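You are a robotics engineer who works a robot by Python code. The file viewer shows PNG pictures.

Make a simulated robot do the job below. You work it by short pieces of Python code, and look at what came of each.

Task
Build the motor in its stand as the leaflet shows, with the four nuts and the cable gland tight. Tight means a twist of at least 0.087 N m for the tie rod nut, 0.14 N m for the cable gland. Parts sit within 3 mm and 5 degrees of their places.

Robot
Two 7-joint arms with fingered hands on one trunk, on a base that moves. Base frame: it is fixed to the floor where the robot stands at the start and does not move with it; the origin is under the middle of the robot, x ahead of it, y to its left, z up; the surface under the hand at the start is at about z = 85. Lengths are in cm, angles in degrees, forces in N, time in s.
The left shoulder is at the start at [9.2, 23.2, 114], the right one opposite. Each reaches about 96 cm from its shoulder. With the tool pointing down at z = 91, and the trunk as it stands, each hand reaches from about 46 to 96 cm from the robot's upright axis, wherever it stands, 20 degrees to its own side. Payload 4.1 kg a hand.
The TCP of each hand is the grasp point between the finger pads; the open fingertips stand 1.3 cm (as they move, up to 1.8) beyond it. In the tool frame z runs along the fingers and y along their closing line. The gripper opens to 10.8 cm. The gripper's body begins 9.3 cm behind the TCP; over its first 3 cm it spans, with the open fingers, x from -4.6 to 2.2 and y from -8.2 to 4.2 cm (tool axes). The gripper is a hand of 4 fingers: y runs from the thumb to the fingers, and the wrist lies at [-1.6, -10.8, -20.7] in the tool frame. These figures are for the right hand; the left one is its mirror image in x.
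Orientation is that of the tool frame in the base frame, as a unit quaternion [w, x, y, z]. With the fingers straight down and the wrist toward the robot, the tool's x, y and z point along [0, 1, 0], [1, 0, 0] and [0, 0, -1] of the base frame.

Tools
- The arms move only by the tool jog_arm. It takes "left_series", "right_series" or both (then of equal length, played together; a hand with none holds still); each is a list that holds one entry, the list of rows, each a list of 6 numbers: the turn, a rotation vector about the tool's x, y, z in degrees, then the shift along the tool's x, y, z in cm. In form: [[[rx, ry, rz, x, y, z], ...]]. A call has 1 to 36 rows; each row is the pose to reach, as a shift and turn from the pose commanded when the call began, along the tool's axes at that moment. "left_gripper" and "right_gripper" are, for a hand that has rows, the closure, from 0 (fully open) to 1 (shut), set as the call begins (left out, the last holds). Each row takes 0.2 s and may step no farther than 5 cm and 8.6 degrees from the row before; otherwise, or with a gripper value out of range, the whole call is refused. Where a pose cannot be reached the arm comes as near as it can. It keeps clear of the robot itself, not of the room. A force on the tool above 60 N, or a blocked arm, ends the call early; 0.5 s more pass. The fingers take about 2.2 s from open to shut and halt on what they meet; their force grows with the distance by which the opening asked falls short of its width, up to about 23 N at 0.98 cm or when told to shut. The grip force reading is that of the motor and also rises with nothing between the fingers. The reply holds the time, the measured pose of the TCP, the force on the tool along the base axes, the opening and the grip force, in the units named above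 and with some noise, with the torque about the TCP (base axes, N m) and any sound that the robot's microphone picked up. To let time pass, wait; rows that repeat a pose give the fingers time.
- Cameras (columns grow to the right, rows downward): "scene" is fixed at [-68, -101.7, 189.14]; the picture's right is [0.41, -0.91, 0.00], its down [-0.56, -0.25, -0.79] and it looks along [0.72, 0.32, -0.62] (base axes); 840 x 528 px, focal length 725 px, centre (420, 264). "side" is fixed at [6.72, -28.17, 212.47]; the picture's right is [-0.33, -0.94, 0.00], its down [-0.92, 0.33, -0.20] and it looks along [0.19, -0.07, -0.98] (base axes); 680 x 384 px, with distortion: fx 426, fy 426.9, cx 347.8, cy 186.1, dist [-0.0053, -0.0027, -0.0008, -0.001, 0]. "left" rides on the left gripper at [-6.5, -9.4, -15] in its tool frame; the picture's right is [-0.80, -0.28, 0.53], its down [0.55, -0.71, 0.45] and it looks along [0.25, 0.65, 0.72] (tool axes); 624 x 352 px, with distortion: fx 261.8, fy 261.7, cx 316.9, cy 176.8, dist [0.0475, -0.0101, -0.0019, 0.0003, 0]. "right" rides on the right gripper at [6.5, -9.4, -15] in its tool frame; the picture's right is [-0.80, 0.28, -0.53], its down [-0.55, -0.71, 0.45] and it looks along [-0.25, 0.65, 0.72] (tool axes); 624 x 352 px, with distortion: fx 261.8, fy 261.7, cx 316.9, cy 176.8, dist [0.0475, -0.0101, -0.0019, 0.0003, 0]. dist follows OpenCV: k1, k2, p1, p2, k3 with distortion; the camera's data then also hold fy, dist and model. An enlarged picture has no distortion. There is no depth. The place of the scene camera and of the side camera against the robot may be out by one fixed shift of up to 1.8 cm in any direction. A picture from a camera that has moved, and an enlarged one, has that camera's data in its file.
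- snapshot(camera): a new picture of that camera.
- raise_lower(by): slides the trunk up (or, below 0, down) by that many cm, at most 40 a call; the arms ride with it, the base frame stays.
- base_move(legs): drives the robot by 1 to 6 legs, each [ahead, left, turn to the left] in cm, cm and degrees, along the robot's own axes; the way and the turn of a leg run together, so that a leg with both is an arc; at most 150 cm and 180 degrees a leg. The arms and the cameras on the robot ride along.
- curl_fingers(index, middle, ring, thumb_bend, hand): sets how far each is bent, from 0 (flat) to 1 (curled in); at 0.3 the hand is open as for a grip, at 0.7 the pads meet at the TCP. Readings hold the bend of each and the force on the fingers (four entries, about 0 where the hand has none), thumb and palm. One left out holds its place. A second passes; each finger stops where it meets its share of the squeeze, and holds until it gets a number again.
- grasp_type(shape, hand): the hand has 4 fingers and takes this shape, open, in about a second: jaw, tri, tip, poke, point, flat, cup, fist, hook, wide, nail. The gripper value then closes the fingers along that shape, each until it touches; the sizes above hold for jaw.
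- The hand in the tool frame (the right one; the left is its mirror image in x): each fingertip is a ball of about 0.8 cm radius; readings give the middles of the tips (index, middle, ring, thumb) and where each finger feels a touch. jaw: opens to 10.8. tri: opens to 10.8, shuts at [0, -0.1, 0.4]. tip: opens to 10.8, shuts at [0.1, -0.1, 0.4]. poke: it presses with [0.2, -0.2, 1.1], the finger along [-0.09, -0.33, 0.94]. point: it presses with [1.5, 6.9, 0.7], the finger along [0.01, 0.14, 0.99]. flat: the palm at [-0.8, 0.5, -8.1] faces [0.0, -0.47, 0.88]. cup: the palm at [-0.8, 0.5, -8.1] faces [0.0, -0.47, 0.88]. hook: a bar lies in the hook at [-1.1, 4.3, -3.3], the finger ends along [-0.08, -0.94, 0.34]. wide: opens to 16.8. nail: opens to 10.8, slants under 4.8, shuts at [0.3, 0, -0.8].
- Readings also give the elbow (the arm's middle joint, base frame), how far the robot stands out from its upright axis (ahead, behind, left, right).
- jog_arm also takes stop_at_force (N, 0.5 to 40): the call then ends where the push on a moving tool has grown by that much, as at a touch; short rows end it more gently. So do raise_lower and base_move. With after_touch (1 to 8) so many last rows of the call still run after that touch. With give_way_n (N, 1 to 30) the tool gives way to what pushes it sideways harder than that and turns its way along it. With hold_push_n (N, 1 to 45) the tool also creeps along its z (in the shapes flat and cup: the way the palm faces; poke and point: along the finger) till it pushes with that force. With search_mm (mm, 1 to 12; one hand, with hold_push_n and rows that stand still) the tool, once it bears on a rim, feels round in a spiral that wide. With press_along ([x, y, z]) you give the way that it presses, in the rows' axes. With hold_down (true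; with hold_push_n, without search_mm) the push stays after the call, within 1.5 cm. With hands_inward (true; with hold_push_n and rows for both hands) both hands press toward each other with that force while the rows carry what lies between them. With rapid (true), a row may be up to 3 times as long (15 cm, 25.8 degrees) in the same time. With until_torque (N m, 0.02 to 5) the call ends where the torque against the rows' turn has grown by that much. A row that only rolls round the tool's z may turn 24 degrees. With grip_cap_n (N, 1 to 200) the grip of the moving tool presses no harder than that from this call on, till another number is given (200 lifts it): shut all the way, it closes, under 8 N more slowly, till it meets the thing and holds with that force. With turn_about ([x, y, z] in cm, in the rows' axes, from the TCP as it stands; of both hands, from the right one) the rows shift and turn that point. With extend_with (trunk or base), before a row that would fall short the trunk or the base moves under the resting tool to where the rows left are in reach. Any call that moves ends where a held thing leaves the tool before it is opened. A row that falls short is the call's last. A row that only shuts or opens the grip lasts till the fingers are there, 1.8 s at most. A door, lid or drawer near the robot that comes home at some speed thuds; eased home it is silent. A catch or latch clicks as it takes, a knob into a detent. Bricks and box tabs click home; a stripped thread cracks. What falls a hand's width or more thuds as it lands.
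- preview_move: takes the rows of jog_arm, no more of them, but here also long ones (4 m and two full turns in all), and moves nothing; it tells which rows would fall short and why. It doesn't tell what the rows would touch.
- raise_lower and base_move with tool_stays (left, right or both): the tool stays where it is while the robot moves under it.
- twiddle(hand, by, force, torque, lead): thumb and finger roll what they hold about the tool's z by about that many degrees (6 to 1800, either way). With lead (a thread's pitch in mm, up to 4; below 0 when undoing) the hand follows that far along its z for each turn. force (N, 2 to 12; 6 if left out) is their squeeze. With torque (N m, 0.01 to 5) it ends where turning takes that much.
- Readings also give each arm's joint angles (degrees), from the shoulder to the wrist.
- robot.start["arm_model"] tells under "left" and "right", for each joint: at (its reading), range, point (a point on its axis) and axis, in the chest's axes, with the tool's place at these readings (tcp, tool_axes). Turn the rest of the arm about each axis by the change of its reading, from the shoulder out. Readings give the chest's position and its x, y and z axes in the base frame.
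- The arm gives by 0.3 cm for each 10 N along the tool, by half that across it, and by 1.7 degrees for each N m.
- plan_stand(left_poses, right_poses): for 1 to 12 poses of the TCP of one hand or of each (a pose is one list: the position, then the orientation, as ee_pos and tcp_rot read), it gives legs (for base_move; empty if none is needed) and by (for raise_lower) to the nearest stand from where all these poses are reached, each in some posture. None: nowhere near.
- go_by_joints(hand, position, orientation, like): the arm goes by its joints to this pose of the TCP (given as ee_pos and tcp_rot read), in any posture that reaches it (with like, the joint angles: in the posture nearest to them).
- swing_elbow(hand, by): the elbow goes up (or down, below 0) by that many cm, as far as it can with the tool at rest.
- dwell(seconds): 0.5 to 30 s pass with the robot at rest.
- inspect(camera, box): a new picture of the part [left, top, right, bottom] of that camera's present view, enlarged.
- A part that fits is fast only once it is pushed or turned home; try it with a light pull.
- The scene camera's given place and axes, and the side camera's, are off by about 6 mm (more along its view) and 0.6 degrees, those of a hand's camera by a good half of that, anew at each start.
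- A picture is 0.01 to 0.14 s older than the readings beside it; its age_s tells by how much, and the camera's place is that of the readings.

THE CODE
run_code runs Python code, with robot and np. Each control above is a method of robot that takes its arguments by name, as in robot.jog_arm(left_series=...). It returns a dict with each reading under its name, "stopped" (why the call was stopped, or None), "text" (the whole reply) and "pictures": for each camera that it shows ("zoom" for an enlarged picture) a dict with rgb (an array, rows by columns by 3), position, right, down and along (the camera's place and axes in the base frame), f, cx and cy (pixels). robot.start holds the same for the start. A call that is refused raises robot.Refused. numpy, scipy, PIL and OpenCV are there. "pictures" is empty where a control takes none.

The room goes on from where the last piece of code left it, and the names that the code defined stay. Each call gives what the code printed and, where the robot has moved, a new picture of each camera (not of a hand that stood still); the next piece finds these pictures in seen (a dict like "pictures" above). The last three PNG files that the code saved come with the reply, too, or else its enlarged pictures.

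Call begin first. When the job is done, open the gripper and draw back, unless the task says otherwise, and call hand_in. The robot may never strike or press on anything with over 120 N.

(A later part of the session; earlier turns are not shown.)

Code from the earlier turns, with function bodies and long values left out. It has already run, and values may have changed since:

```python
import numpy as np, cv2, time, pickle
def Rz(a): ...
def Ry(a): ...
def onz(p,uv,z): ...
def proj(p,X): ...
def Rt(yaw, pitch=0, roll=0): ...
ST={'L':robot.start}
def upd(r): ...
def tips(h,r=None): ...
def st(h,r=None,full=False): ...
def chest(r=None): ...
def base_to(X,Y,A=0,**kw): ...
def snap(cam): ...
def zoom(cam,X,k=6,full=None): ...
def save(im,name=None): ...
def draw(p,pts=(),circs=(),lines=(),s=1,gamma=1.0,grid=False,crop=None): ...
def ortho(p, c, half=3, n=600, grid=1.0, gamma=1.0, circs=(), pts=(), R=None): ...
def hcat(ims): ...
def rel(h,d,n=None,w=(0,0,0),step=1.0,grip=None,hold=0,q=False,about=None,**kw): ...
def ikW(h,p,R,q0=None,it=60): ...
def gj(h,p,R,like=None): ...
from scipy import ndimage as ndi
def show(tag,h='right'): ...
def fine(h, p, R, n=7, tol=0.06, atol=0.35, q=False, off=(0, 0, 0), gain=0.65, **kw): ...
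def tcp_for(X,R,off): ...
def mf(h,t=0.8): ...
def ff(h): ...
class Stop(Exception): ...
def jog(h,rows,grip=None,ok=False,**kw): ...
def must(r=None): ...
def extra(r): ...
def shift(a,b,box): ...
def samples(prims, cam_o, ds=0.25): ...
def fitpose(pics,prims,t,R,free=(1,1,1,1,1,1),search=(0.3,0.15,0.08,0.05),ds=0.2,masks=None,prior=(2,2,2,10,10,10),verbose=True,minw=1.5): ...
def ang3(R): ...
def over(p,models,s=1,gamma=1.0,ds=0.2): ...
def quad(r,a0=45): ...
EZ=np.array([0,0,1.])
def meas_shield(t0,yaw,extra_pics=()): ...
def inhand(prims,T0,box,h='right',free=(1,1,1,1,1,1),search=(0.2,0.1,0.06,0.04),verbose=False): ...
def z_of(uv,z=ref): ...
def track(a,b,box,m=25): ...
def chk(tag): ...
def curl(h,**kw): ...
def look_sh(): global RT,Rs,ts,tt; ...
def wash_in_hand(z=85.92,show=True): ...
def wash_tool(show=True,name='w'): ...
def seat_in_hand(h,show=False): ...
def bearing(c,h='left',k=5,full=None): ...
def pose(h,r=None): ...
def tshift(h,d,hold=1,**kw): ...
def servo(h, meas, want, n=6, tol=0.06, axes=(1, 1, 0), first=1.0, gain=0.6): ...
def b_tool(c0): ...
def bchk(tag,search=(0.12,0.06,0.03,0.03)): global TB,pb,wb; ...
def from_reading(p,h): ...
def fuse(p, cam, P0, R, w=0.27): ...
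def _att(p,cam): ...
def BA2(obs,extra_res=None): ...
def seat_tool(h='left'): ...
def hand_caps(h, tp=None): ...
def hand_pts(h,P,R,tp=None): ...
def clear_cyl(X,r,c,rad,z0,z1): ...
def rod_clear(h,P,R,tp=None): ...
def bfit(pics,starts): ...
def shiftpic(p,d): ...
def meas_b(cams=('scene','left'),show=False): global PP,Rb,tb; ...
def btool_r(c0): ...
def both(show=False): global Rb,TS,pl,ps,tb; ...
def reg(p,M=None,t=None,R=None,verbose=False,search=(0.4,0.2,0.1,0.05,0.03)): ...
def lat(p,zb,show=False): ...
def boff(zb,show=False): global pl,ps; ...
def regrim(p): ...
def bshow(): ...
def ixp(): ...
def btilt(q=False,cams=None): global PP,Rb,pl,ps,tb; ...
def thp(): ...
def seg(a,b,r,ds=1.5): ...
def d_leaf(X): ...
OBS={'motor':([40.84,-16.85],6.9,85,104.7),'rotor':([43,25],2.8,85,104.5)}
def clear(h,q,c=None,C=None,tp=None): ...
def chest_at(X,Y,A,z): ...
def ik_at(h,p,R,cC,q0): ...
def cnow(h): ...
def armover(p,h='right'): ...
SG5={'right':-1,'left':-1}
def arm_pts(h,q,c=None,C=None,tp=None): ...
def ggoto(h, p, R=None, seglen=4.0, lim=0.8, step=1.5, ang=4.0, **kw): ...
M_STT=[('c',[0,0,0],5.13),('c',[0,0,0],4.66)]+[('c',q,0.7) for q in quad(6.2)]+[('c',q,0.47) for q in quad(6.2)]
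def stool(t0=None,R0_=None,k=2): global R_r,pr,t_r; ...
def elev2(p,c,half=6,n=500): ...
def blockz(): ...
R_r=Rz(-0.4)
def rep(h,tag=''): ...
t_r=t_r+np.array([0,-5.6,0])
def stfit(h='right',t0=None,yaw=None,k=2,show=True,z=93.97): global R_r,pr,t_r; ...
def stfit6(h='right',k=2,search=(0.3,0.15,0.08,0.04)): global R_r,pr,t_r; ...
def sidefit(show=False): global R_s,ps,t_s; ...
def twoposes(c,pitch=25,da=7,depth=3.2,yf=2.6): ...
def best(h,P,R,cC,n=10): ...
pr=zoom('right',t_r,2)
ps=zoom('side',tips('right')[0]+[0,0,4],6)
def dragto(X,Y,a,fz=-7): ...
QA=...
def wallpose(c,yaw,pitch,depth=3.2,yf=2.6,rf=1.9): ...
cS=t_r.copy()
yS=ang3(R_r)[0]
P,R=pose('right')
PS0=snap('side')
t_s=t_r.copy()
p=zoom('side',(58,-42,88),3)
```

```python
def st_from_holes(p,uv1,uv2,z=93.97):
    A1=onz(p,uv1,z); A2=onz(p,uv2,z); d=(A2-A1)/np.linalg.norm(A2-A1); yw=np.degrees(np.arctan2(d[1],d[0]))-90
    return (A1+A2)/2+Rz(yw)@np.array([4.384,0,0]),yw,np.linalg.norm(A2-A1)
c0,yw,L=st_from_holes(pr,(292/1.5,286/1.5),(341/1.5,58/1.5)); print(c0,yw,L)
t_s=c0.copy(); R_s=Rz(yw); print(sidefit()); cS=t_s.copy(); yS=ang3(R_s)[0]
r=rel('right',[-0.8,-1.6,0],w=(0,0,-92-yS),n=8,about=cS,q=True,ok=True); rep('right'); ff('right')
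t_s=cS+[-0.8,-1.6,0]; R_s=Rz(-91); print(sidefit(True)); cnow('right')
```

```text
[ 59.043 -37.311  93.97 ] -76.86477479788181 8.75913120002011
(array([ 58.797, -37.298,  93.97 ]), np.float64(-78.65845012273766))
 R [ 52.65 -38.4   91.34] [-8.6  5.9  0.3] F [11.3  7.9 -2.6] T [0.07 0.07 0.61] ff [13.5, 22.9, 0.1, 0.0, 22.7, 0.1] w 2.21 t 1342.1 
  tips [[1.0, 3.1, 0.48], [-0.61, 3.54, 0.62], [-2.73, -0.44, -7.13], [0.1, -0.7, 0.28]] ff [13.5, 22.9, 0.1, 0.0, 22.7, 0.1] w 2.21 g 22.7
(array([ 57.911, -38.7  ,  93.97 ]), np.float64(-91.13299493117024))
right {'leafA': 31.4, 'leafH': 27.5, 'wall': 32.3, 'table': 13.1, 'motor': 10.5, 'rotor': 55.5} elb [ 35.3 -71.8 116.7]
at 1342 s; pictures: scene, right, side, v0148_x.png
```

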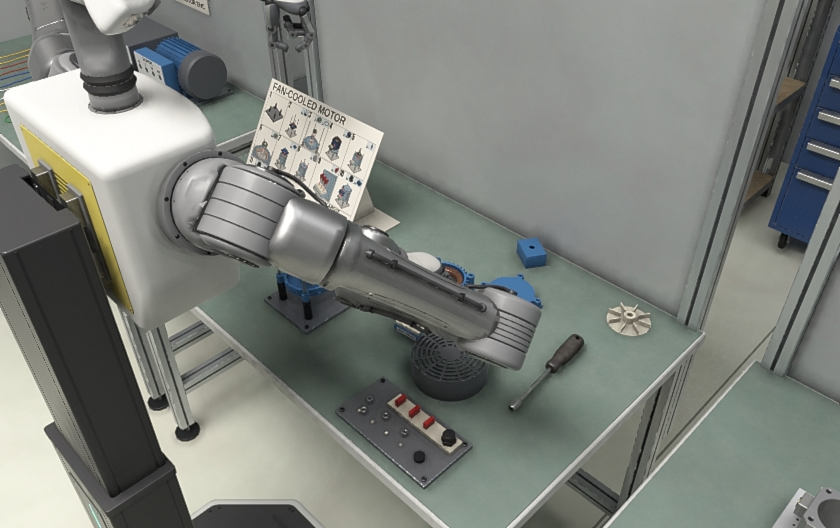

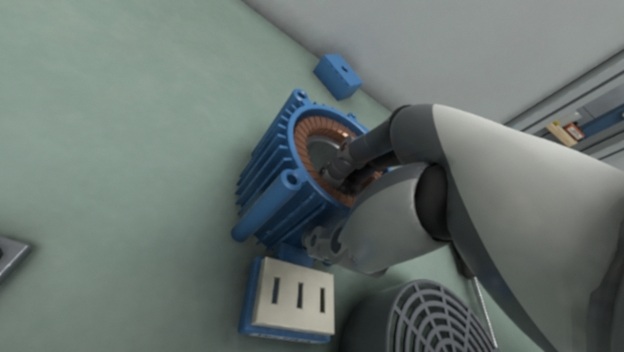

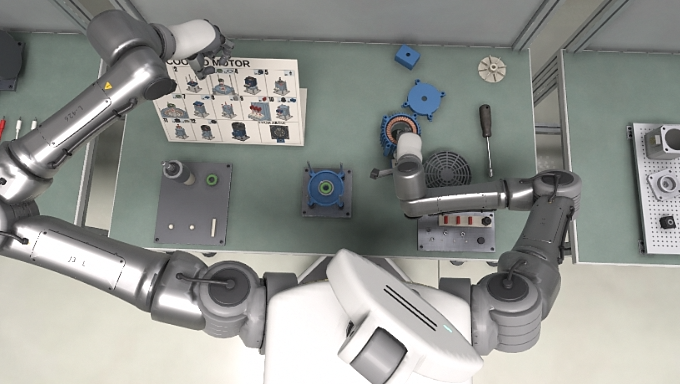

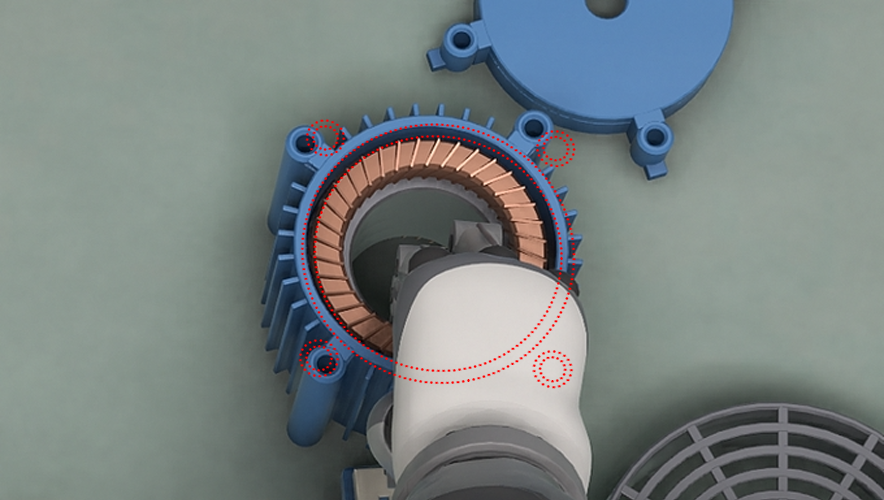

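```python
def edgescore(p,prims,t,R,ds=0.12):
    im=ndi.gaussian_filter(np.log(p['rgb'].astype(np.float32)+25)*100,(1,1,0))
    P,Tn=samples(prims,R.T@(p['position']-t),ds); Xw=t+P@R.T; U=proj(p,Xw); d=proj(p,Xw+0.01*Tn@R.T)-U; d/=np.linalg.norm(d,axis=1)[:,None]+1e-9; N=np.c_[-d[:,1],d[:,0]]
    smp=lambda o: np.stack([ndi.map_coordinates(im[...,c],[U[:,1]+N[:,1]*o,U[:,0]+N[:,0]*o],order=1,mode='nearest') for c in range(3)],-1)
    return np.sqrt(np.linalg.norm(smp(0.8)-smp(-0.8),axis=-1)).mean()
def rfit(p,prims,t,R,free=(1,1,0,0,0,1),yaws=(0,-4,4,-8,8),shifts=((0,0),),search=(0.4,0.2,0.1,0.05)):
    best_=None
    for a in yaws:
        for s in shifts:
            t1,R1=fitpose([p],prims,t+np.array([s[0],s[1],0]),Rz(a)@R,free=free,search=search,ds=0.12,verbose=False); sc=edgescore(p,prims,t1,R1)
            if best_ is None or sc>best_[0]: best_=(sc,t1,R1)
    return best_[1],best_[2]
def sidefit(show=False,yaws=(0,-4,4,-8,8)):
    global t_s,R_s,ps
    ps=zoom('side',tuple(proj(PS0,t_s)),6); t_s,R_s=rfit(ps,M_STT,t_s,Rz(ang3(R_s)[0]),yaws=yaws)
    if show: save(over(ps,[(M_STT,t_s,R_s)],s=1.3))
    return t_s,ang3(R_s)[0]
print(sidefit()); cS=t_s.copy(); yS=ang3(R_s)[0]
r=rel('right',[-0.2,-0.3,0],w=(0,0,-91-yS),n=5,about=cS,q=True,ok=True); rep('right')
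R_s=Rz(-90); print(sidefit())
r=rel('right',[0.6,0.1,-0.1],w=(0,0,2),n=2,hold=1,q=True,ok=True); rep('right')
r=jog('right',[[0]*6]*5,grip=0.55,ok=True); rep('right'); ff('right')
P,R=pose('right'); rel('right',R@np.array([0,0.8,0]),n=2,q=True); rel('right',[0,0,10],n=6,stop_at_force=5); cnow('right')
rel('right',[0,-14,3],w=(0,0,45),n=10); cnow('right')
print(sidefit(True))
```

```text
(array([ 57.888, -38.691,  93.97 ]), np.float64(-83.98401732608164))
 R [ 52.5  -38.27  91.3 ] [-15.4   6.3  -0.1] F [11.   5.5 -0.9] T [0.04 0.   0.73] ff [13.0, 24.7, 0.0, 0.0, 24.6, 0.0] w 2.19 t 1343.5 
(array([ 58.038, -38.672,  93.97 ]), np.float64(-87.59591960332831))
 R [ 52.82 -38.22  91.38] [-14.    5.8   0.1] F [-0.1  0.9  1.9] T [0.04 0.13 0.42] ff [11.8, 19.1, 0.1, 0.0, 28.7, 0.0] w 2.19 t 1344.3 
 R [ 52.95 -38.34  91.31] [-14.5   6.1  -0.2] F [2.3 1.1 0.8] T [-0.   -0.05  0.08] ff [0.0, 2.6, 0.0, 0.1, 0.0, 0.1] w 5.44 t 1350.3 
  tips [[0.82, 3.14, 0.41], [-0.89, 3.87, 0.39], [-2.69, -0.72, -5.99], [-0.32, -3.29, 0.32]] ff [0.0, 2.6, 0.0, 0.1, 0.0, 0.1] w 5.44 g 0.1
R p [ 53.65 -38.47 101.37] ypr [-14.9   6.3  -0.1] F [ 0.2 -0.   0.1] T [-0.    0.04  0.02] w 4.97 g 0.1 stop: None
right {'leafA': 33.2, 'leafH': 28.9, 'wall': 31.8, 'table': 22.8, 'motor': 13.8, 'rotor': 56.1} elb [ 37.9 -70.7 119.7]
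R p [ 53.47 -52.34 104.25] ypr [30.3  5.9 -0.1] F [-0.4 -0.8  0.1] T [-0.01 -0.03 -0.02] w 4.97 g 0.0 stop: None
right {'leafA': 50.1, 'leafH': 40.2, 'wall': 31.6, 'table': 25.9, 'motor': 33.3, 'rotor': 77.3} elb [ 25.  -86.4 136.2]
(array([ 58.046, -38.715,  93.97 ]), np.float64(-87.63472226024425))
at 1359 s; pictures: scene, right, side, v0149_x.png
```

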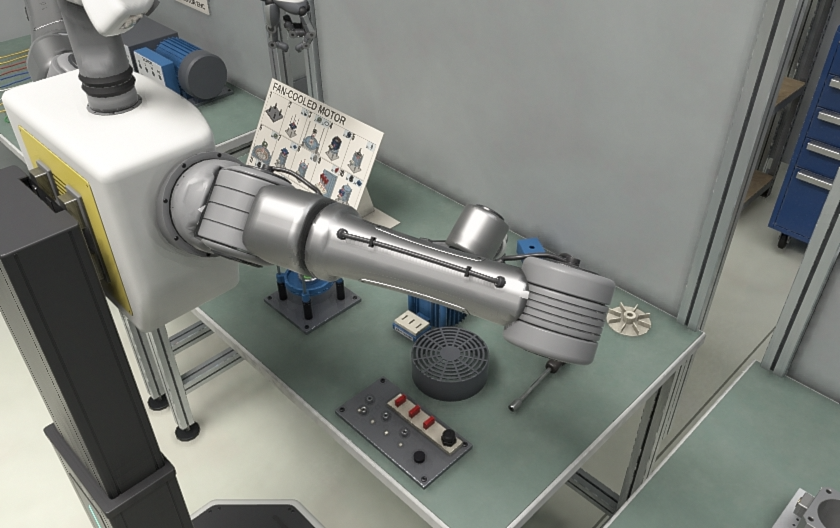

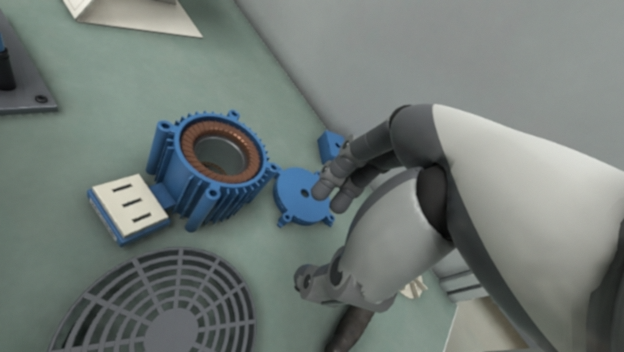

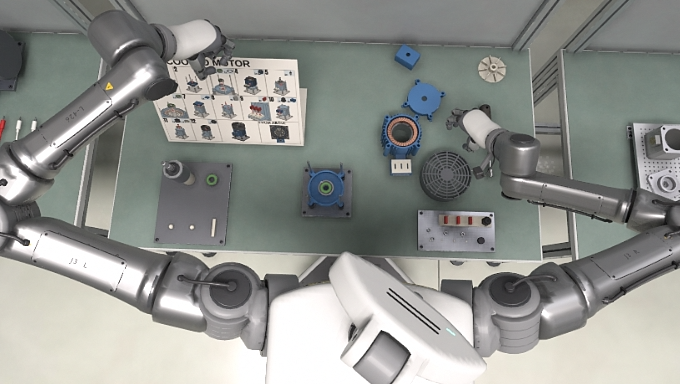

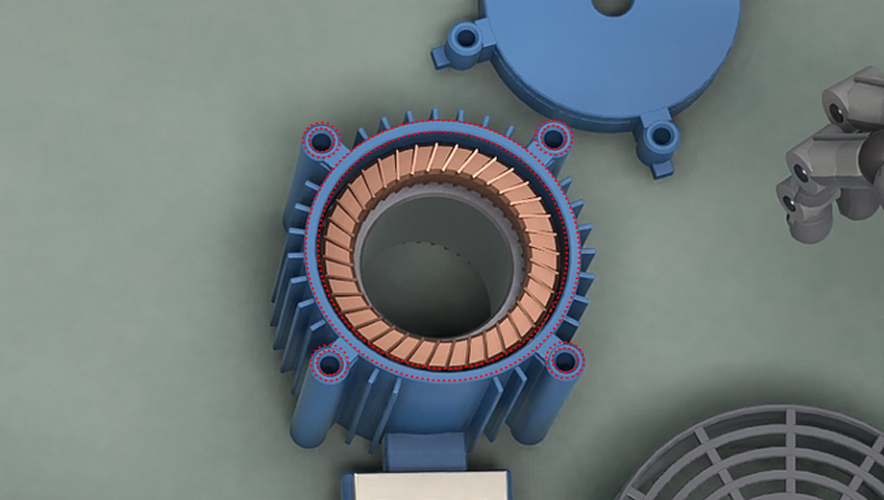

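```python
cS=t_s.copy(); yS=ang3(R_s)[0]
rel('right',[0,0,8],n=4,q=True)
base_to(-7,-28,0); must()
r=upd(robot.raise_lower(by=float(141-chest()[0][2]))); print(chest()[0])
upd(robot.grasp_type(shape='tri',hand='left')); jog('left',[[0]*6]*4,grip=0.55,grip_cap_n=200); st('left',full=True)
def twoposes(c,pitch=23,da=7,depth=3.2,yf=2.6,y0=0.0):
    return {h:wallpose(c,y0+sg*(90-da),pitch,depth,yf) for h,sg in (('right',1),('left',-1))}
T=twoposes(cS,y0=yS+90)
for h,q0 in (('right',[38,36,-38,70,109,-59,-77]),('left',[57,24,-90,52,-14,33,71])):
    P,R=T[h]; q,e,m,PP=ikW(h,P,R,q0); print(h,'grip',np.round(q),e,clear(h,q))
    sg=1 if h=='left' else -1
    q,e,m,PP=ikW(h,P+[0,sg*10,24],R,q); print(h,'high',np.round(q),e,clear(h,q)); QA[h]=q
st('right',full=True)
```

```text
base [ -7.42 -27.7   -0.1 ] None 
[ -6.83  -27.997 140.9  ]
L p [ 48.75   4.23 133.13] ypr [-44.7   0.1   0.1] F [ 0.5 -0.1 -0.6] T [0.   0.   0.03] w 4.84 g 0.1 stop: None
   tips [[-0.93, 3.24, 0.42], [0.98, 3.22, 0.38], [2.71, -0.73, -5.98], [0.29, -3.36, 0.32]] ff [0.0, 0.0, 0.0, 0.0, 0.1, 0.1] bend [0.52, 0.52, 0.95, 0.52] q [65.7, 93.4, -49.3, 124.1, 103.4, -57.3, 5.1] elb [ 13.   31.5 150.2]
right grip [ 38.  32. -37.  62. 109. -63. -84.] 9.92252701863536e-14 {'leafA': 42.9, 'leafH': 29.2, 'wall': 28.4, 'table': 8.7, 'motor': 31.9, 'rotor': 75.6}
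right high [ 42.  55. -28.  85. 119. -72. -63.] 4.9006662184185635e-14 {'leafA': 55.6, 'leafH': 41.5, 'wall': 28.0, 'table': 31.0, 'motor': 46.0, 'rotor': 84.5}
left grip [ 54.  22. -89.  51. -13.  30.  68.] 2.347549188762224e-14 {'leafA': 6.1, 'leafH': 6.3, 'wall': 27.5, 'table': 8.7, 'motor': 2.8, 'rotor': 19.7}
left high [ 69.  51. -87.  84. -25.  30.  95.] 3.861897353322258e-14 {'leafA': 15.3, 'leafH': 15.5, 'wall': 29.3, 'table': 32.7, 'motor': 19.2, 'rotor': 24.3}
R p [ 44.32 -53.03 115.6 ] ypr [30.4  6.1 -0.1] F [-0.4  1.  -0.1] T [ 0.01 -0.01 -0.02] w 4.97 g 0.1 stop: None
   tips [[0.82, 3.14, 0.41], [-0.94, 3.2, 0.38], [-2.69, -0.72, -5.99], [-0.32, -3.29, 0.32]] ff [0.0, 0.0, 0.0, 0.1, 0.0, 0.1] bend [0.52, 0.52, 0.95, 0.51] q [59.5, 88.9, -84.9, 140.6, 28.4, -38.3, 66.1] elb [ 14.9 -87.3 145.2]
at 1366 s; pictures: scene, right, left, side
```

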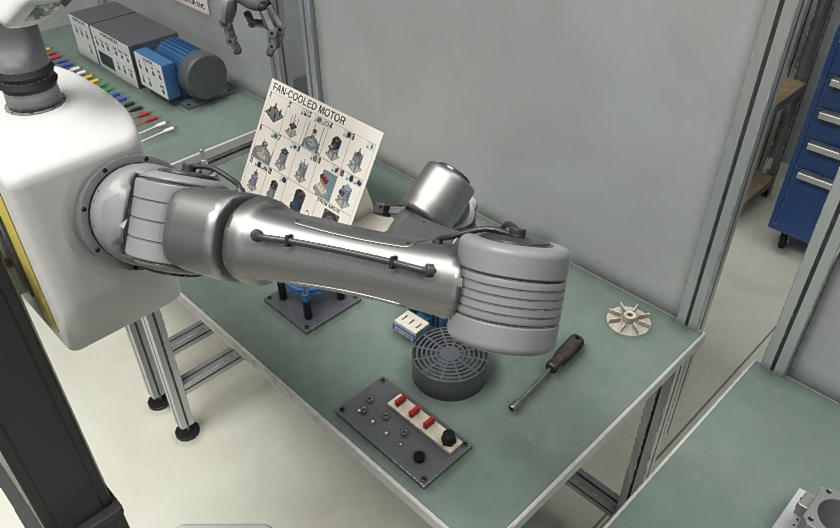

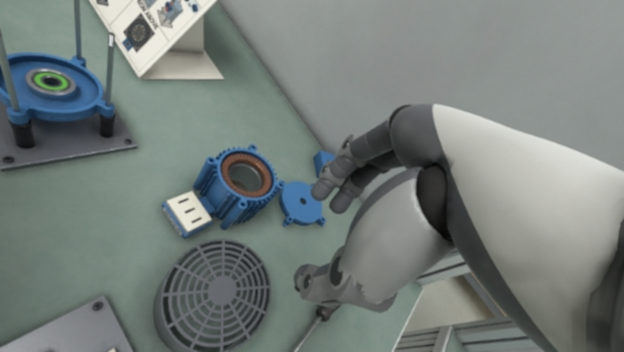

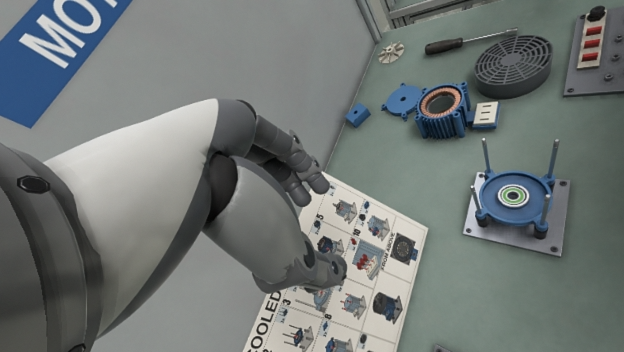

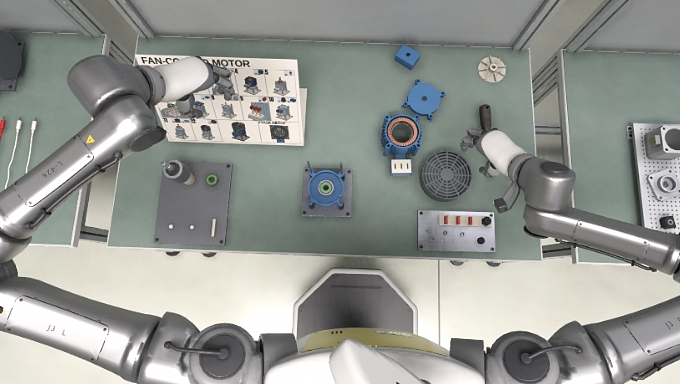

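```python
for dz in (0,3,6): print(rod_clear('left',T['left'][0]+dz*EZ,T['left'][1]))
for h in ('right','left'):
    sg=1 if h=='left' else -1; P,R=T[h]
    gj(h,P+[0,sg*10,24],R,like=QA[h]); must()
def armdraw(p,hs=('left','right'),s=2):
    im=draw(p,s=s)
    for h in hs:
        Xa,ra,Xh,rh,P=arm_pts(h,ST['L'][h+'_joint angles'])
        for X,r in list(zip(Xa,ra))[::2]:
            dep=(X-p['position'])@p['along']
            if dep>5:
                uv=proj(p,X)*s; cv2.circle(im,(int(uv[0]),int(uv[1])),int(r*p['f']/dep*s),(255,0,0),1)
    return im
save(armdraw(snap('side')))
```

```text
[ 6.07  12.791 10.327  1.602]
[ 6.551 12.791 10.327  1.602]
[ 7.197 12.91  10.471  2.11 ]
R p [ 57.76 -53.19 114.09] ypr [85.1 22.7  0.2] F [ 0.7 -0.2  0. ] T [-0.01  0.02 -0.02] w 4.97 g 0.2 stop: None
   tips [[0.82, 3.14, 0.41], [-0.94, 3.2, 0.38], [-2.69, -0.72, -5.99], [-0.32, -3.29, 0.32]] ff [0.0, 0.0, 0.0, 0.0, 0.0, 0.0] bend [0.52, 0.52, 0.95, 0.51] q [41.4, 54.3, -26.4, 86.5, 116.8, -73.0, -61.9] elb [ 23.8 -79.  127.3]

L p [ 57.46 -24.38 114.07] ypr [-80.8  23.2   0.2] F [0.3 0.3 0. ] T [-0.    0.03 -0.03] w 4.87 g 0.2 stop: None
   tips [[-0.93, 3.24, 0.42], [0.98, 3.22, 0.38], [2.69, -0.82, -5.89], [0.29, -3.36, 0.32]] ff [0.1, 0.0, 0.0, 0.0, 0.1, 0.0] bend [0.52, 0.52, 0.95, 0.52] q [68.7, 51.7, -86.7, 84.8, -24.9, 29.7, 94.2] elb [ 32.8  17.7 136.8]
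at 1372 s; pictures: scene, right, left, side, v0150_x.png
```

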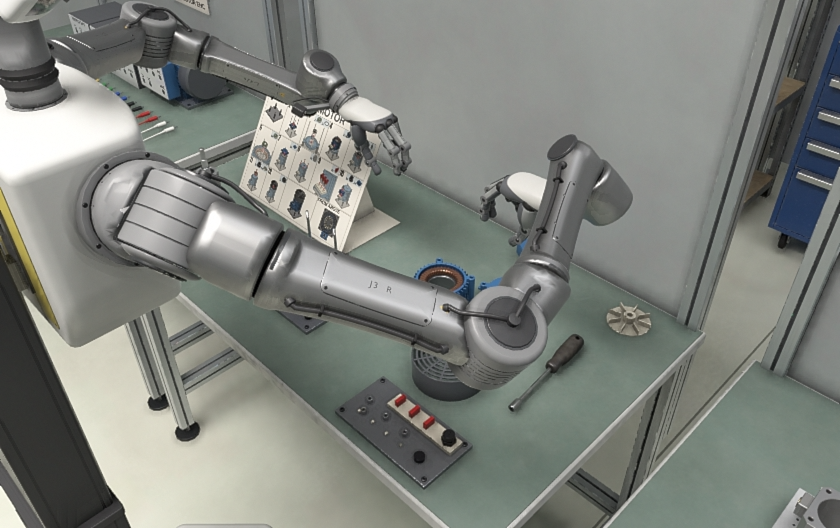

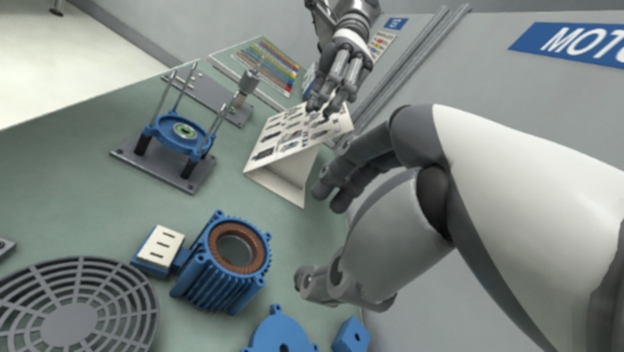

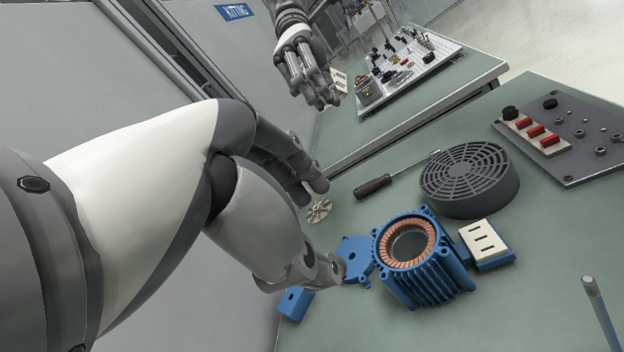

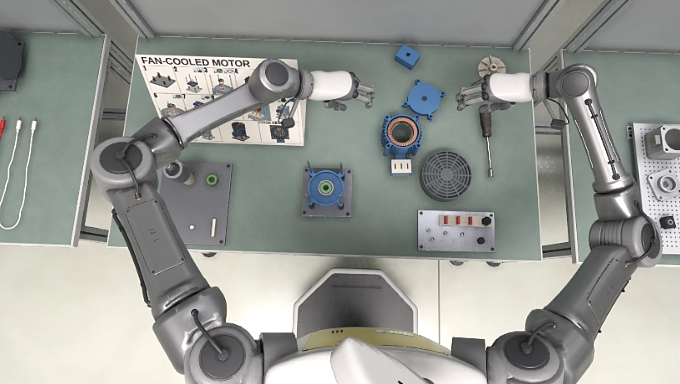

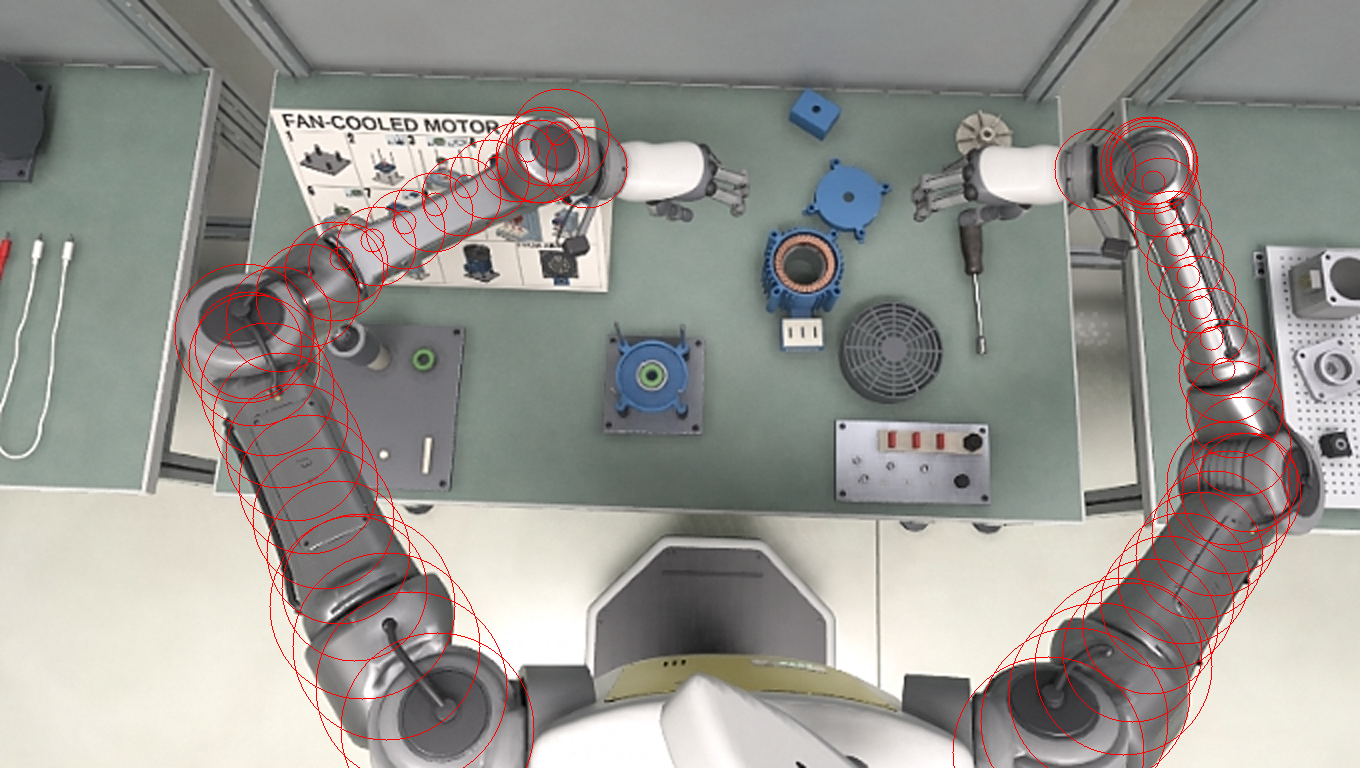

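```python
SG5['left']=1
save(hcat([armdraw(snap('side'),('left',),1.5)[:400,:700],armdraw(snap('scene'),('left',),1.5)[:400,:800]]))
OBS['motor']=([40.84,-16.85],6.6,85,104.7)
for roll in (0,8,-8):
  for name,q0 in (('fl',[57,24,-90,52,-14,33,71]),('fl-up',[75,24,-120,52,20,33,50]),('un',[48,21,-55,69,101,-41,-61]),('un-up',[62,25,-85,70,130,-35,-70])):
    P,R=T['left']; R=R@Ry(roll); q,e,m,PP=ikW('left',P,R,q0); print(roll,name,np.round(q),round(e,2),np.round(PP[3]),np.round(PP[5]),clear('left',q),rod_clear('left',P,R).min().round(1))
```

```text
0 fl [ 53.  22. -89.  51. -12.  30.  67.] 0.0 [ 33.   3. 120.] [ 56. -16. 105.] {'leafA': 5.1, 'leafH': 6.3, 'wall': 29.3, 'table': 6.0, 'motor': 0.3, 'rotor': 19.8} 1.6
0 fl-up [  58.   23. -100.   56.    8.   26.   56.] 0.0 [ 34.   3. 123.] [ 56. -16. 105.] {'leafA': 6.3, 'leafH': 6.3, 'wall': 29.3, 'table': 6.5, 'motor': -0.2, 'rotor': 20.3} 1.6
0 un [ 46.  20. -57.  67. 101. -36. -62.] 0.0 [ 30.   3. 117.] [ 56. -16. 105.] {'leafA': 5.4, 'leafH': 6.3, 'wall': 29.3, 'table': 8.7, 'motor': 2.5, 'rotor': 19.5} 1.6
0 un-up [ 48.  21. -61.  67. 105. -34. -63.] 0.0 [ 31.   3. 118.] [ 56. -16. 105.] {'leafA': 5.4, 'leafH': 6.3, 'wall': 29.3, 'table': 8.7, 'motor': 2.8, 'rotor': 19.7} 1.6
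8 fl [ 50.  24. -85.  59. -16.  19.  62.] 0.0 [ 31.   5. 119.] [ 53. -17. 105.] {'leafA': 7.6, 'leafH': 8.6, 'wall': 30.1, 'table': 5.9, 'motor': -1.8, 'rotor': 18.5} -0.4
8 fl-up [ 56.  26. -96.  66.  16.  13.  39.] 0.0 [ 33.   5. 122.] [ 53. -17. 105.] {'leafA': 8.5, 'leafH': 8.6, 'wall': 30.1, 'table': 7.0, 'motor': -3.9, 'rotor': 18.9} -0.4
8 un [ 45.  24. -65.  76.  90. -23. -52.] 0.0 [ 30.   5. 118.] [ 53. -17. 105.] {'leafA': 7.6, 'leafH': 8.6, 'wall': 30.1, 'table': 8.8, 'motor': -0.5, 'rotor': 18.4} -0.4
8 un-up [ 51.  26. -75.  76. 100. -16. -54.] 0.0 [ 32.   6. 121.] [ 53. -17. 105.] {'leafA': 7.6, 'leafH': 8.6, 'wall': 30.1, 'table': 8.8, 'motor': -0.4, 'rotor': 18.4} -0.4
-8 fl [ 57.  18. -96.  40.  -5.  42.  70.] 0.0 [ 34.  -1. 121.] [ 59. -16. 105.] {'leafA': 2.8, 'leafH': 4.1, 'wall': 26.9, 'table': 5.8, 'motor': 1.6, 'rotor': 21.9} 3.8
-8 fl-up [  59.   18. -101.   42.    3.   41.   67.] 0.0 [ 34.  -0. 122.] [ 59. -16. 105.] {'leafA': 3.2, 'leafH': 4.1, 'wall': 26.8, 'table': 6.0, 'motor': 1.6, 'rotor': 22.2} 3.8
-8 un [ 48.  16. -51.  56. 106. -49. -68.] 0.0 [ 31.  -0. 118.] [ 59. -16. 105.] {'leafA': 3.3, 'leafH': 4.1, 'wall': 27.2, 'table': 8.3, 'motor': 3.7, 'rotor': 21.7} 3.8
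-8 un-up [ 49.  16. -53.  56. 108. -48. -68.] 0.0 [ 32.  -0. 118.] [ 59. -16. 105.] {'leafA': 3.3, 'leafH': 4.1, 'wall': 27.2, 'table': 8.3, 'motor': 3.9, 'rotor': 21.7} 3.8
at 1372 s; pictures: v0151_x.png
```

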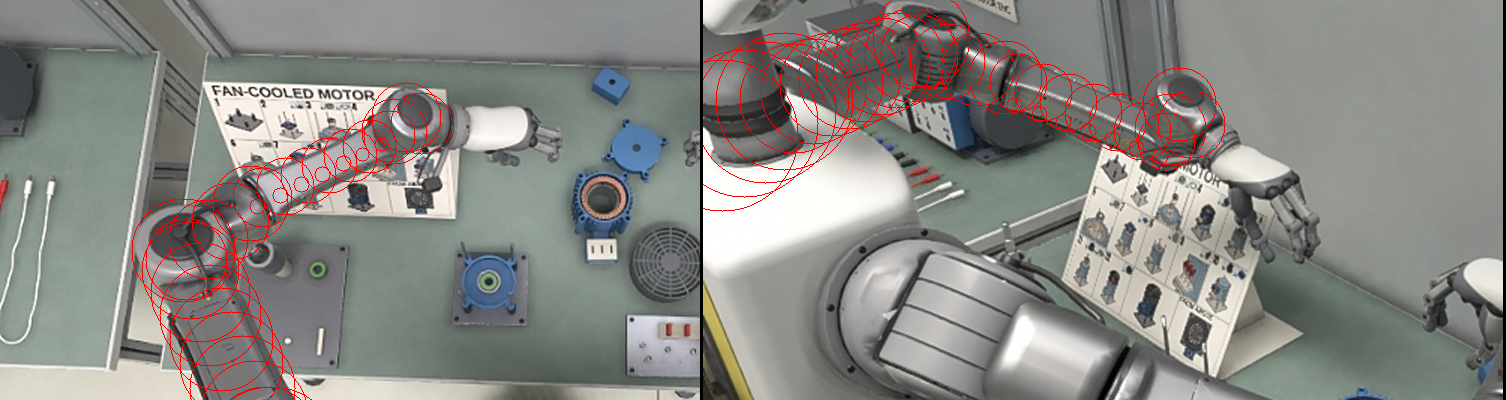

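```python
def wallpose(c,yaw,pitch,depth=3.2,yf=2.6,rf=1.9,roll=0):
    R=Rt(yaw,pitch,0)@Ry(roll); u=Rz(yaw)@np.array([1,0,0.]); F_=np.array(c,float)-u*rf-EZ*depth
    return F_-R@np.array([0,yf,0.4]),R
def twoposes(c,pitch=23,da=7,depth=3.2,yf=2.6,y0=0.0):
    return {h:wallpose(c,y0+sg*(90-da),pitch,depth,yf,roll=(-3 if h=='left' else 0)) for h,sg in (('right',1),('left',-1))}
T=twoposes(cS,y0=yS+90)
P,R=T['left']; q,e,m,PP=ikW('left',P+[0,8,26],R,[62,45,-60,100,100,-40,-30]); print(np.round(q),e,clear('left',q))
gj('left',P+[0,8,26],R,like=q); must()
ggoto('left',P+[0,3,12],R,seglen=6,step=2.5)
P,R=T['right']; ggoto('right',P+[0,-3,12],R,seglen=8,step=2.5)
for h in T:
    t_r=cS.copy(); R_r=Rz(yS); print(h,stfit(h,t0=cS,yaw=yS))
```

```text
[ 58.  45. -53.  99. 104. -44. -33.] 3.4515908949253864e-14 {'leafA': 16.4, 'leafH': 17.1, 'wall': 28.3, 'table': 33.5, 'motor': 21.2, 'rotor': 20.6}
L p [ 57.31 -26.33 116.06] ypr [-80.8  23.   -2.9] F [-0.5 -0.3 -0.5] T [-0.02  0.02 -0.01] w 4.87 g 0.0 stop: None
   tips [[-0.93, 3.24, 0.42], [0.98, 3.22, 0.38], [2.69, -0.82, -5.89], [0.29, -3.36, 0.32]] ff [0.0, 0.1, 0.0, 0.0, 0.0, 0.0] bend [0.52, 0.52, 0.95, 0.52] q [58.0, 45.8, -53.0, 99.7, 103.9, -44.3, -32.8] elb [ 32.1  16.3 131. ]

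L p [ 57.42 -31.39 102.08] ypr [-80.5  23.3  -2.9] F [-0.3 -0.4 -0.4] T [-0.   -0.02 -0.01] w 4.87 g 0.1 stop: None
left {'leafA': 8.5, 'leafH': 9.5, 'wall': 28.6, 'table': 20.7, 'motor': 9.3, 'rotor': 17.3} elb [ 31.9  10.  123.3]
R p [ 57.57 -45.97 102.32] ypr [85.8 23.2 -0. ] F [ 0.  -0.1  0.6] T [ 0.02 -0.    0.03] w 4.97 g 0.1 stop: None
right {'leafA': 46.8, 'leafH': 33.0, 'wall': 28.2, 'table': 21.1, 'motor': 35.9, 'rotor': 78.9} elb [ 24.6 -74.1 121.1]
fit t [ 57.91 -38.75  93.97] yaw/tilt [-90.26   0.     0.  ] inliers 240/751
right [ 0.163  3.288 10.493]
fit t [ 58.08 -38.81  93.97] yaw/tilt [-86.92   0.     0.  ] inliers 192/751
left [-0.134  3.589 10.429]
at 1382 s; pictures: scene, right, left, side, v0152_x.png, v0153_x.png
```

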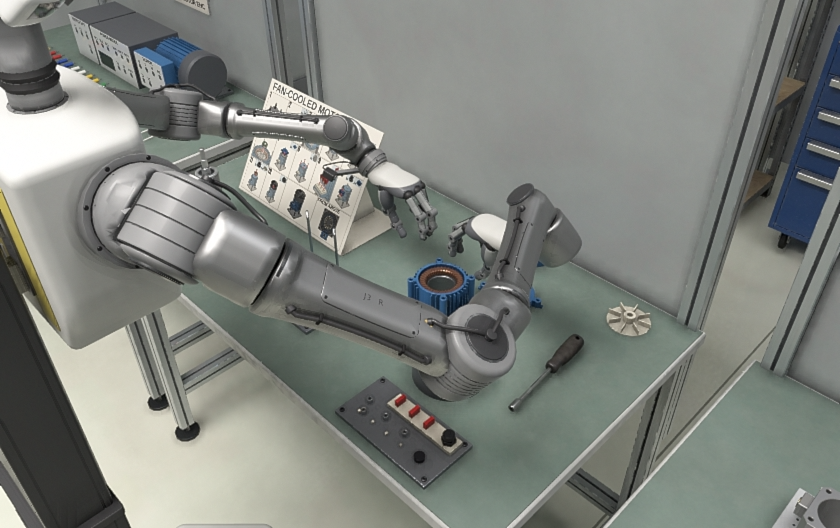

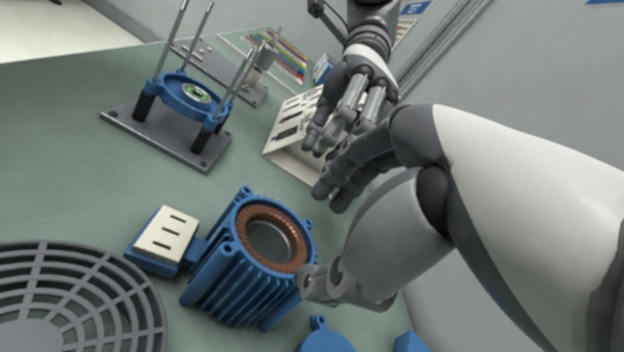

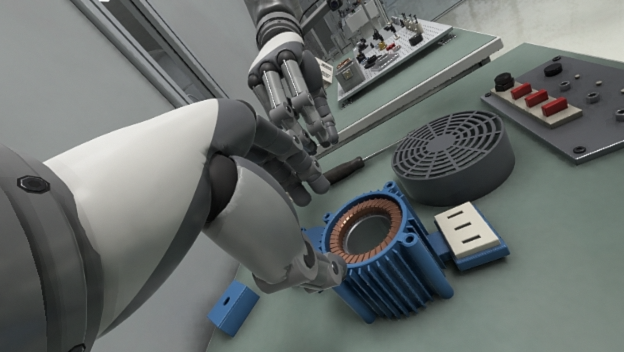

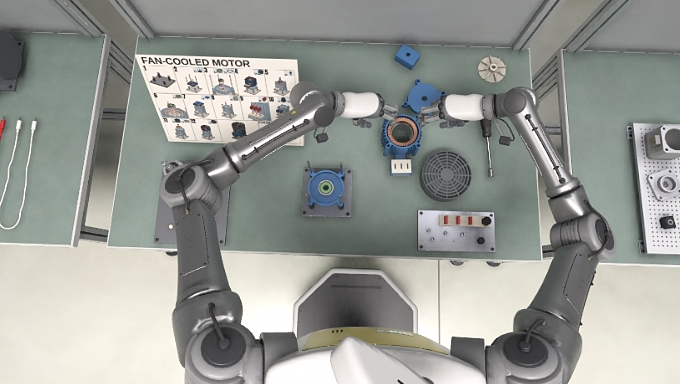

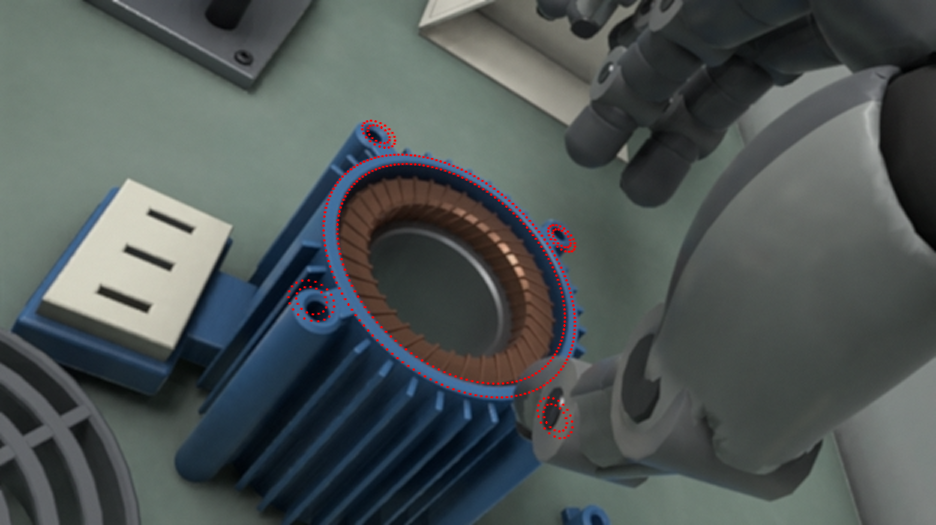

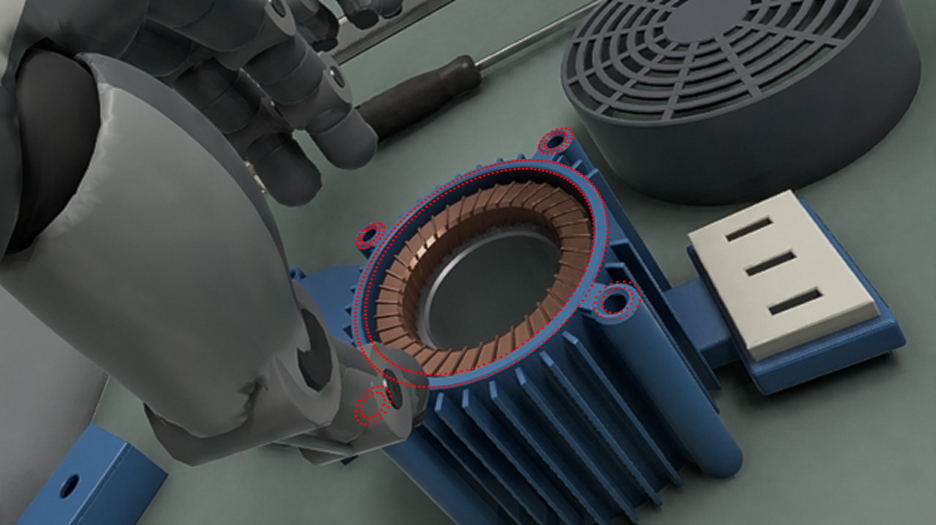

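```python
cS=np.array([58.0,-38.73,93.97]); yS=-87.5; T=twoposes(cS,y0=yS+90)
P,R=T['right']; ggoto('right',P+[0,0,6.5],R,seglen=8,step=2); fine('right',P+[0,0,6.5],R,n=4,tol=0.08)
t_r,R_r=rfit(zoom('right',cS,2),M_STT,cS,Rz(yS),yaws=(0,2,-2)); print(t_r,ang3(R_r))
tp=tips('right'); print('tip radii',np.hypot(tp[:,0]-t_r[0],tp[:,1]-t_r[1]),tp[:,2]-93.97)
r=rel('right',[0,0,-6.5],n=13,stop_at_force=4); must(r); fine('right',P,R,n=2,tol=0.1)
r=jog('right',[[0]*6]*10,grip=1.0,ok=True); rep('right'); ff('right'); print(extra(r))
tp=tips('right'); print('tip radii',np.hypot(tp[:,0]-t_r[0],tp[:,1]-t_r[1]),tp[:,2]-93.97)
save(zoom('left',cS+[0,-2,0],3)['rgb']); save(zoom('side',cS,6)['rgb'])
```

```text
R p [ 57.71 -43.24  96.57] ypr [85.3 23.1 -0.3] F [ 1.3 -0.5 -0.2] T [-0.02  0.    0.01] w 4.97 g 0.0 stop: None
right {'leafA': 43.3, 'leafH': 29.5, 'wall': 28.3, 'table': 15.4, 'motor': 32.3, 'rotor': 75.6} elb [ 25.2 -70.7 118.4]
fine 4 err [-0.03 -0.09 -0.03] R p [ 57.62 -43.25  96.59] ypr [85.6 23.1 -0.1] F [ 0.1 -0.9 -0.4] T [ 0.01 -0.01  0.02] w 4.97 g 0.0 stop: None
[ 57.892 -38.761  93.97 ] [-89.803   0.      0.   ]
tip radii [1.631 1.737 8.002 7.413] [3.472 3.527 7.853 1.036]
R p [ 57.86 -43.16  90.68] ypr [85.6 23.1 -0.1] F [ 1.3 -0.4  0.1] T [ 0.02 -0.02 -0.02] w 4.97 g 0.1 stop: stopped in row 13 (right hand): the force on the tool changed by as much as was asked; the commanded pose now lies on the row's line, as far along as the tool got
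    right_touch: [-, -, [-2.89, 0.9, -3.28], -] | stopped in row 13 (right hand): the force on the tool changed by as much as was asked; the commanded pose now lies on the row's line, as far along as the tool got
Traceback (most recent call last):
  File "code202", line 5, in <module>
    r=rel('right',[0,0,-6.5],n=13,stop_at_force=4); must(r); fine('right',P,R,n=2,tol=0.1)
                                                    ~~~~^^^
Stop: stopped in row 13 (right hand): the force on the tool changed by as much as was asked; the commanded pose now lies on the row's line, as far along as the tool got
at 1389 s; pictures: scene, right, side, 3303_zoom.png
```

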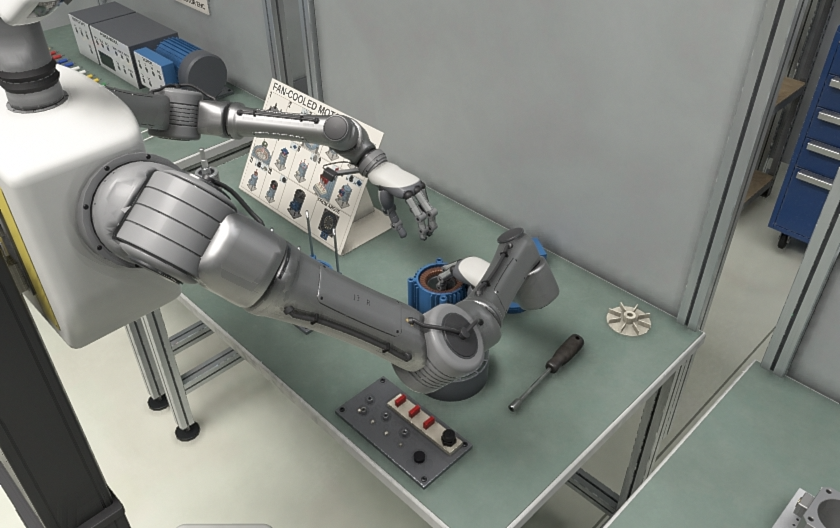

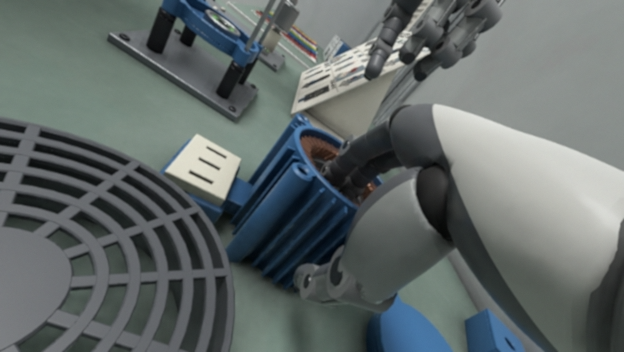

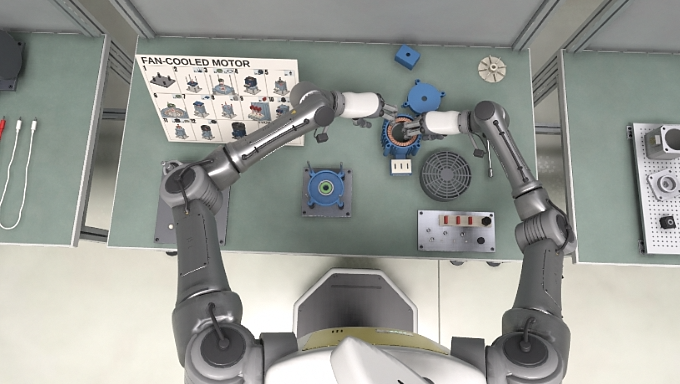

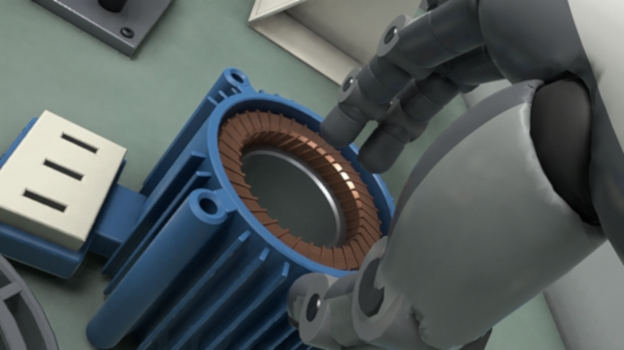

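```python
r=jog('right',[[0]*6]*12,grip=1.0,grip_cap_n=3,ok=True); rep('right'); ff('right'); print(extra(r),r['right_bend'])
r=rel('right',[0,0,-1.0],n=10,stop_at_force=6); rep('right'); ff('right')
tp=tips('right'); print('tip radii',np.hypot(tp[:,0]-cS[0],tp[:,1]-cS[1]),tp[:,2]-93.97)
save(zoom('left',cS+[0,-2,1],3)['rgb']); save(zoom('side',cS,6)['rgb'])
```

```text
R [ 57.8  -43.2   90.61] [85.4 23.  -0.1] F [ 0.7 -0.4  0.2] T [-0.02  0.02 -0.01] ff [1.4, 1.7, 0.0, 0.0, 2.3, 0.1] w 3.31 t 1393.0 
  tips [[0.97, 2.58, 0.3], [-0.99, 2.56, 0.4], [-2.79, -0.52, -6.63], [-0.12, -2.2, 0.31]] ff [1.4, 1.7, 0.0, 0.0, 2.3, 0.1] w 3.31 g 3.1
right_touch: [[1.17, 2.01, 0.21], [-1.11, 1.98, 0.18], -, [-0.02, -1.58, 0.55]] [0.57, 0.57, 0.99, 0.59]
R p [ 57.73 -43.1   90.33] ypr [85.6 23.  -0.1] F [-1.1  0.6  2.1] T [-0.07 -0.03 -0.02] w 3.32 g 3.0 stop: stopped in row 7 (right hand): the force on the tool changed by as much as was asked; the commanded pose now lies on the row's line, as far along as the tool got
    right_touch: [[1.15, 1.95, 0.15], [-1.08, 1.97, 0.19], [-2.97, 0.98, -3.45], [-0.12, -1.61, 0.44]] | stopped in row 7 (right hand): the force on the tool changed by as much as was asked; the commanded pose now lies on the row's line, as far along as the tool got
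 R [ 57.73 -43.1   90.33] [85.6 23.  -0.1] F [-1.1  0.6  2.1] T [-0.07 -0.03 -0.02] ff [1.2, 1.4, 1.3, 0.0, 3.1, 0.0] w 3.32 t 1394.8 stopped in row 7 (right hand): the force on the tool changed by as much as was asked; the commanded pose now lies on the row's line, as far along as the tool got
  tips [[1.02, 2.61, 0.55], [-0.84, 2.48, 0.39], [-2.79, -0.52, -6.63], [-0.12, -2.2, 0.31]] ff [1.2, 1.4, 1.3, 0.0, 3.1, 0.0] w 3.32 g 3.0
tip radii [2.002 2.15  7.975 6.289] [-3.13  -3.029  2.268 -4.784]
at 1395 s; pictures: scene, right, side, v0154_x.png, v0155_x.png
```

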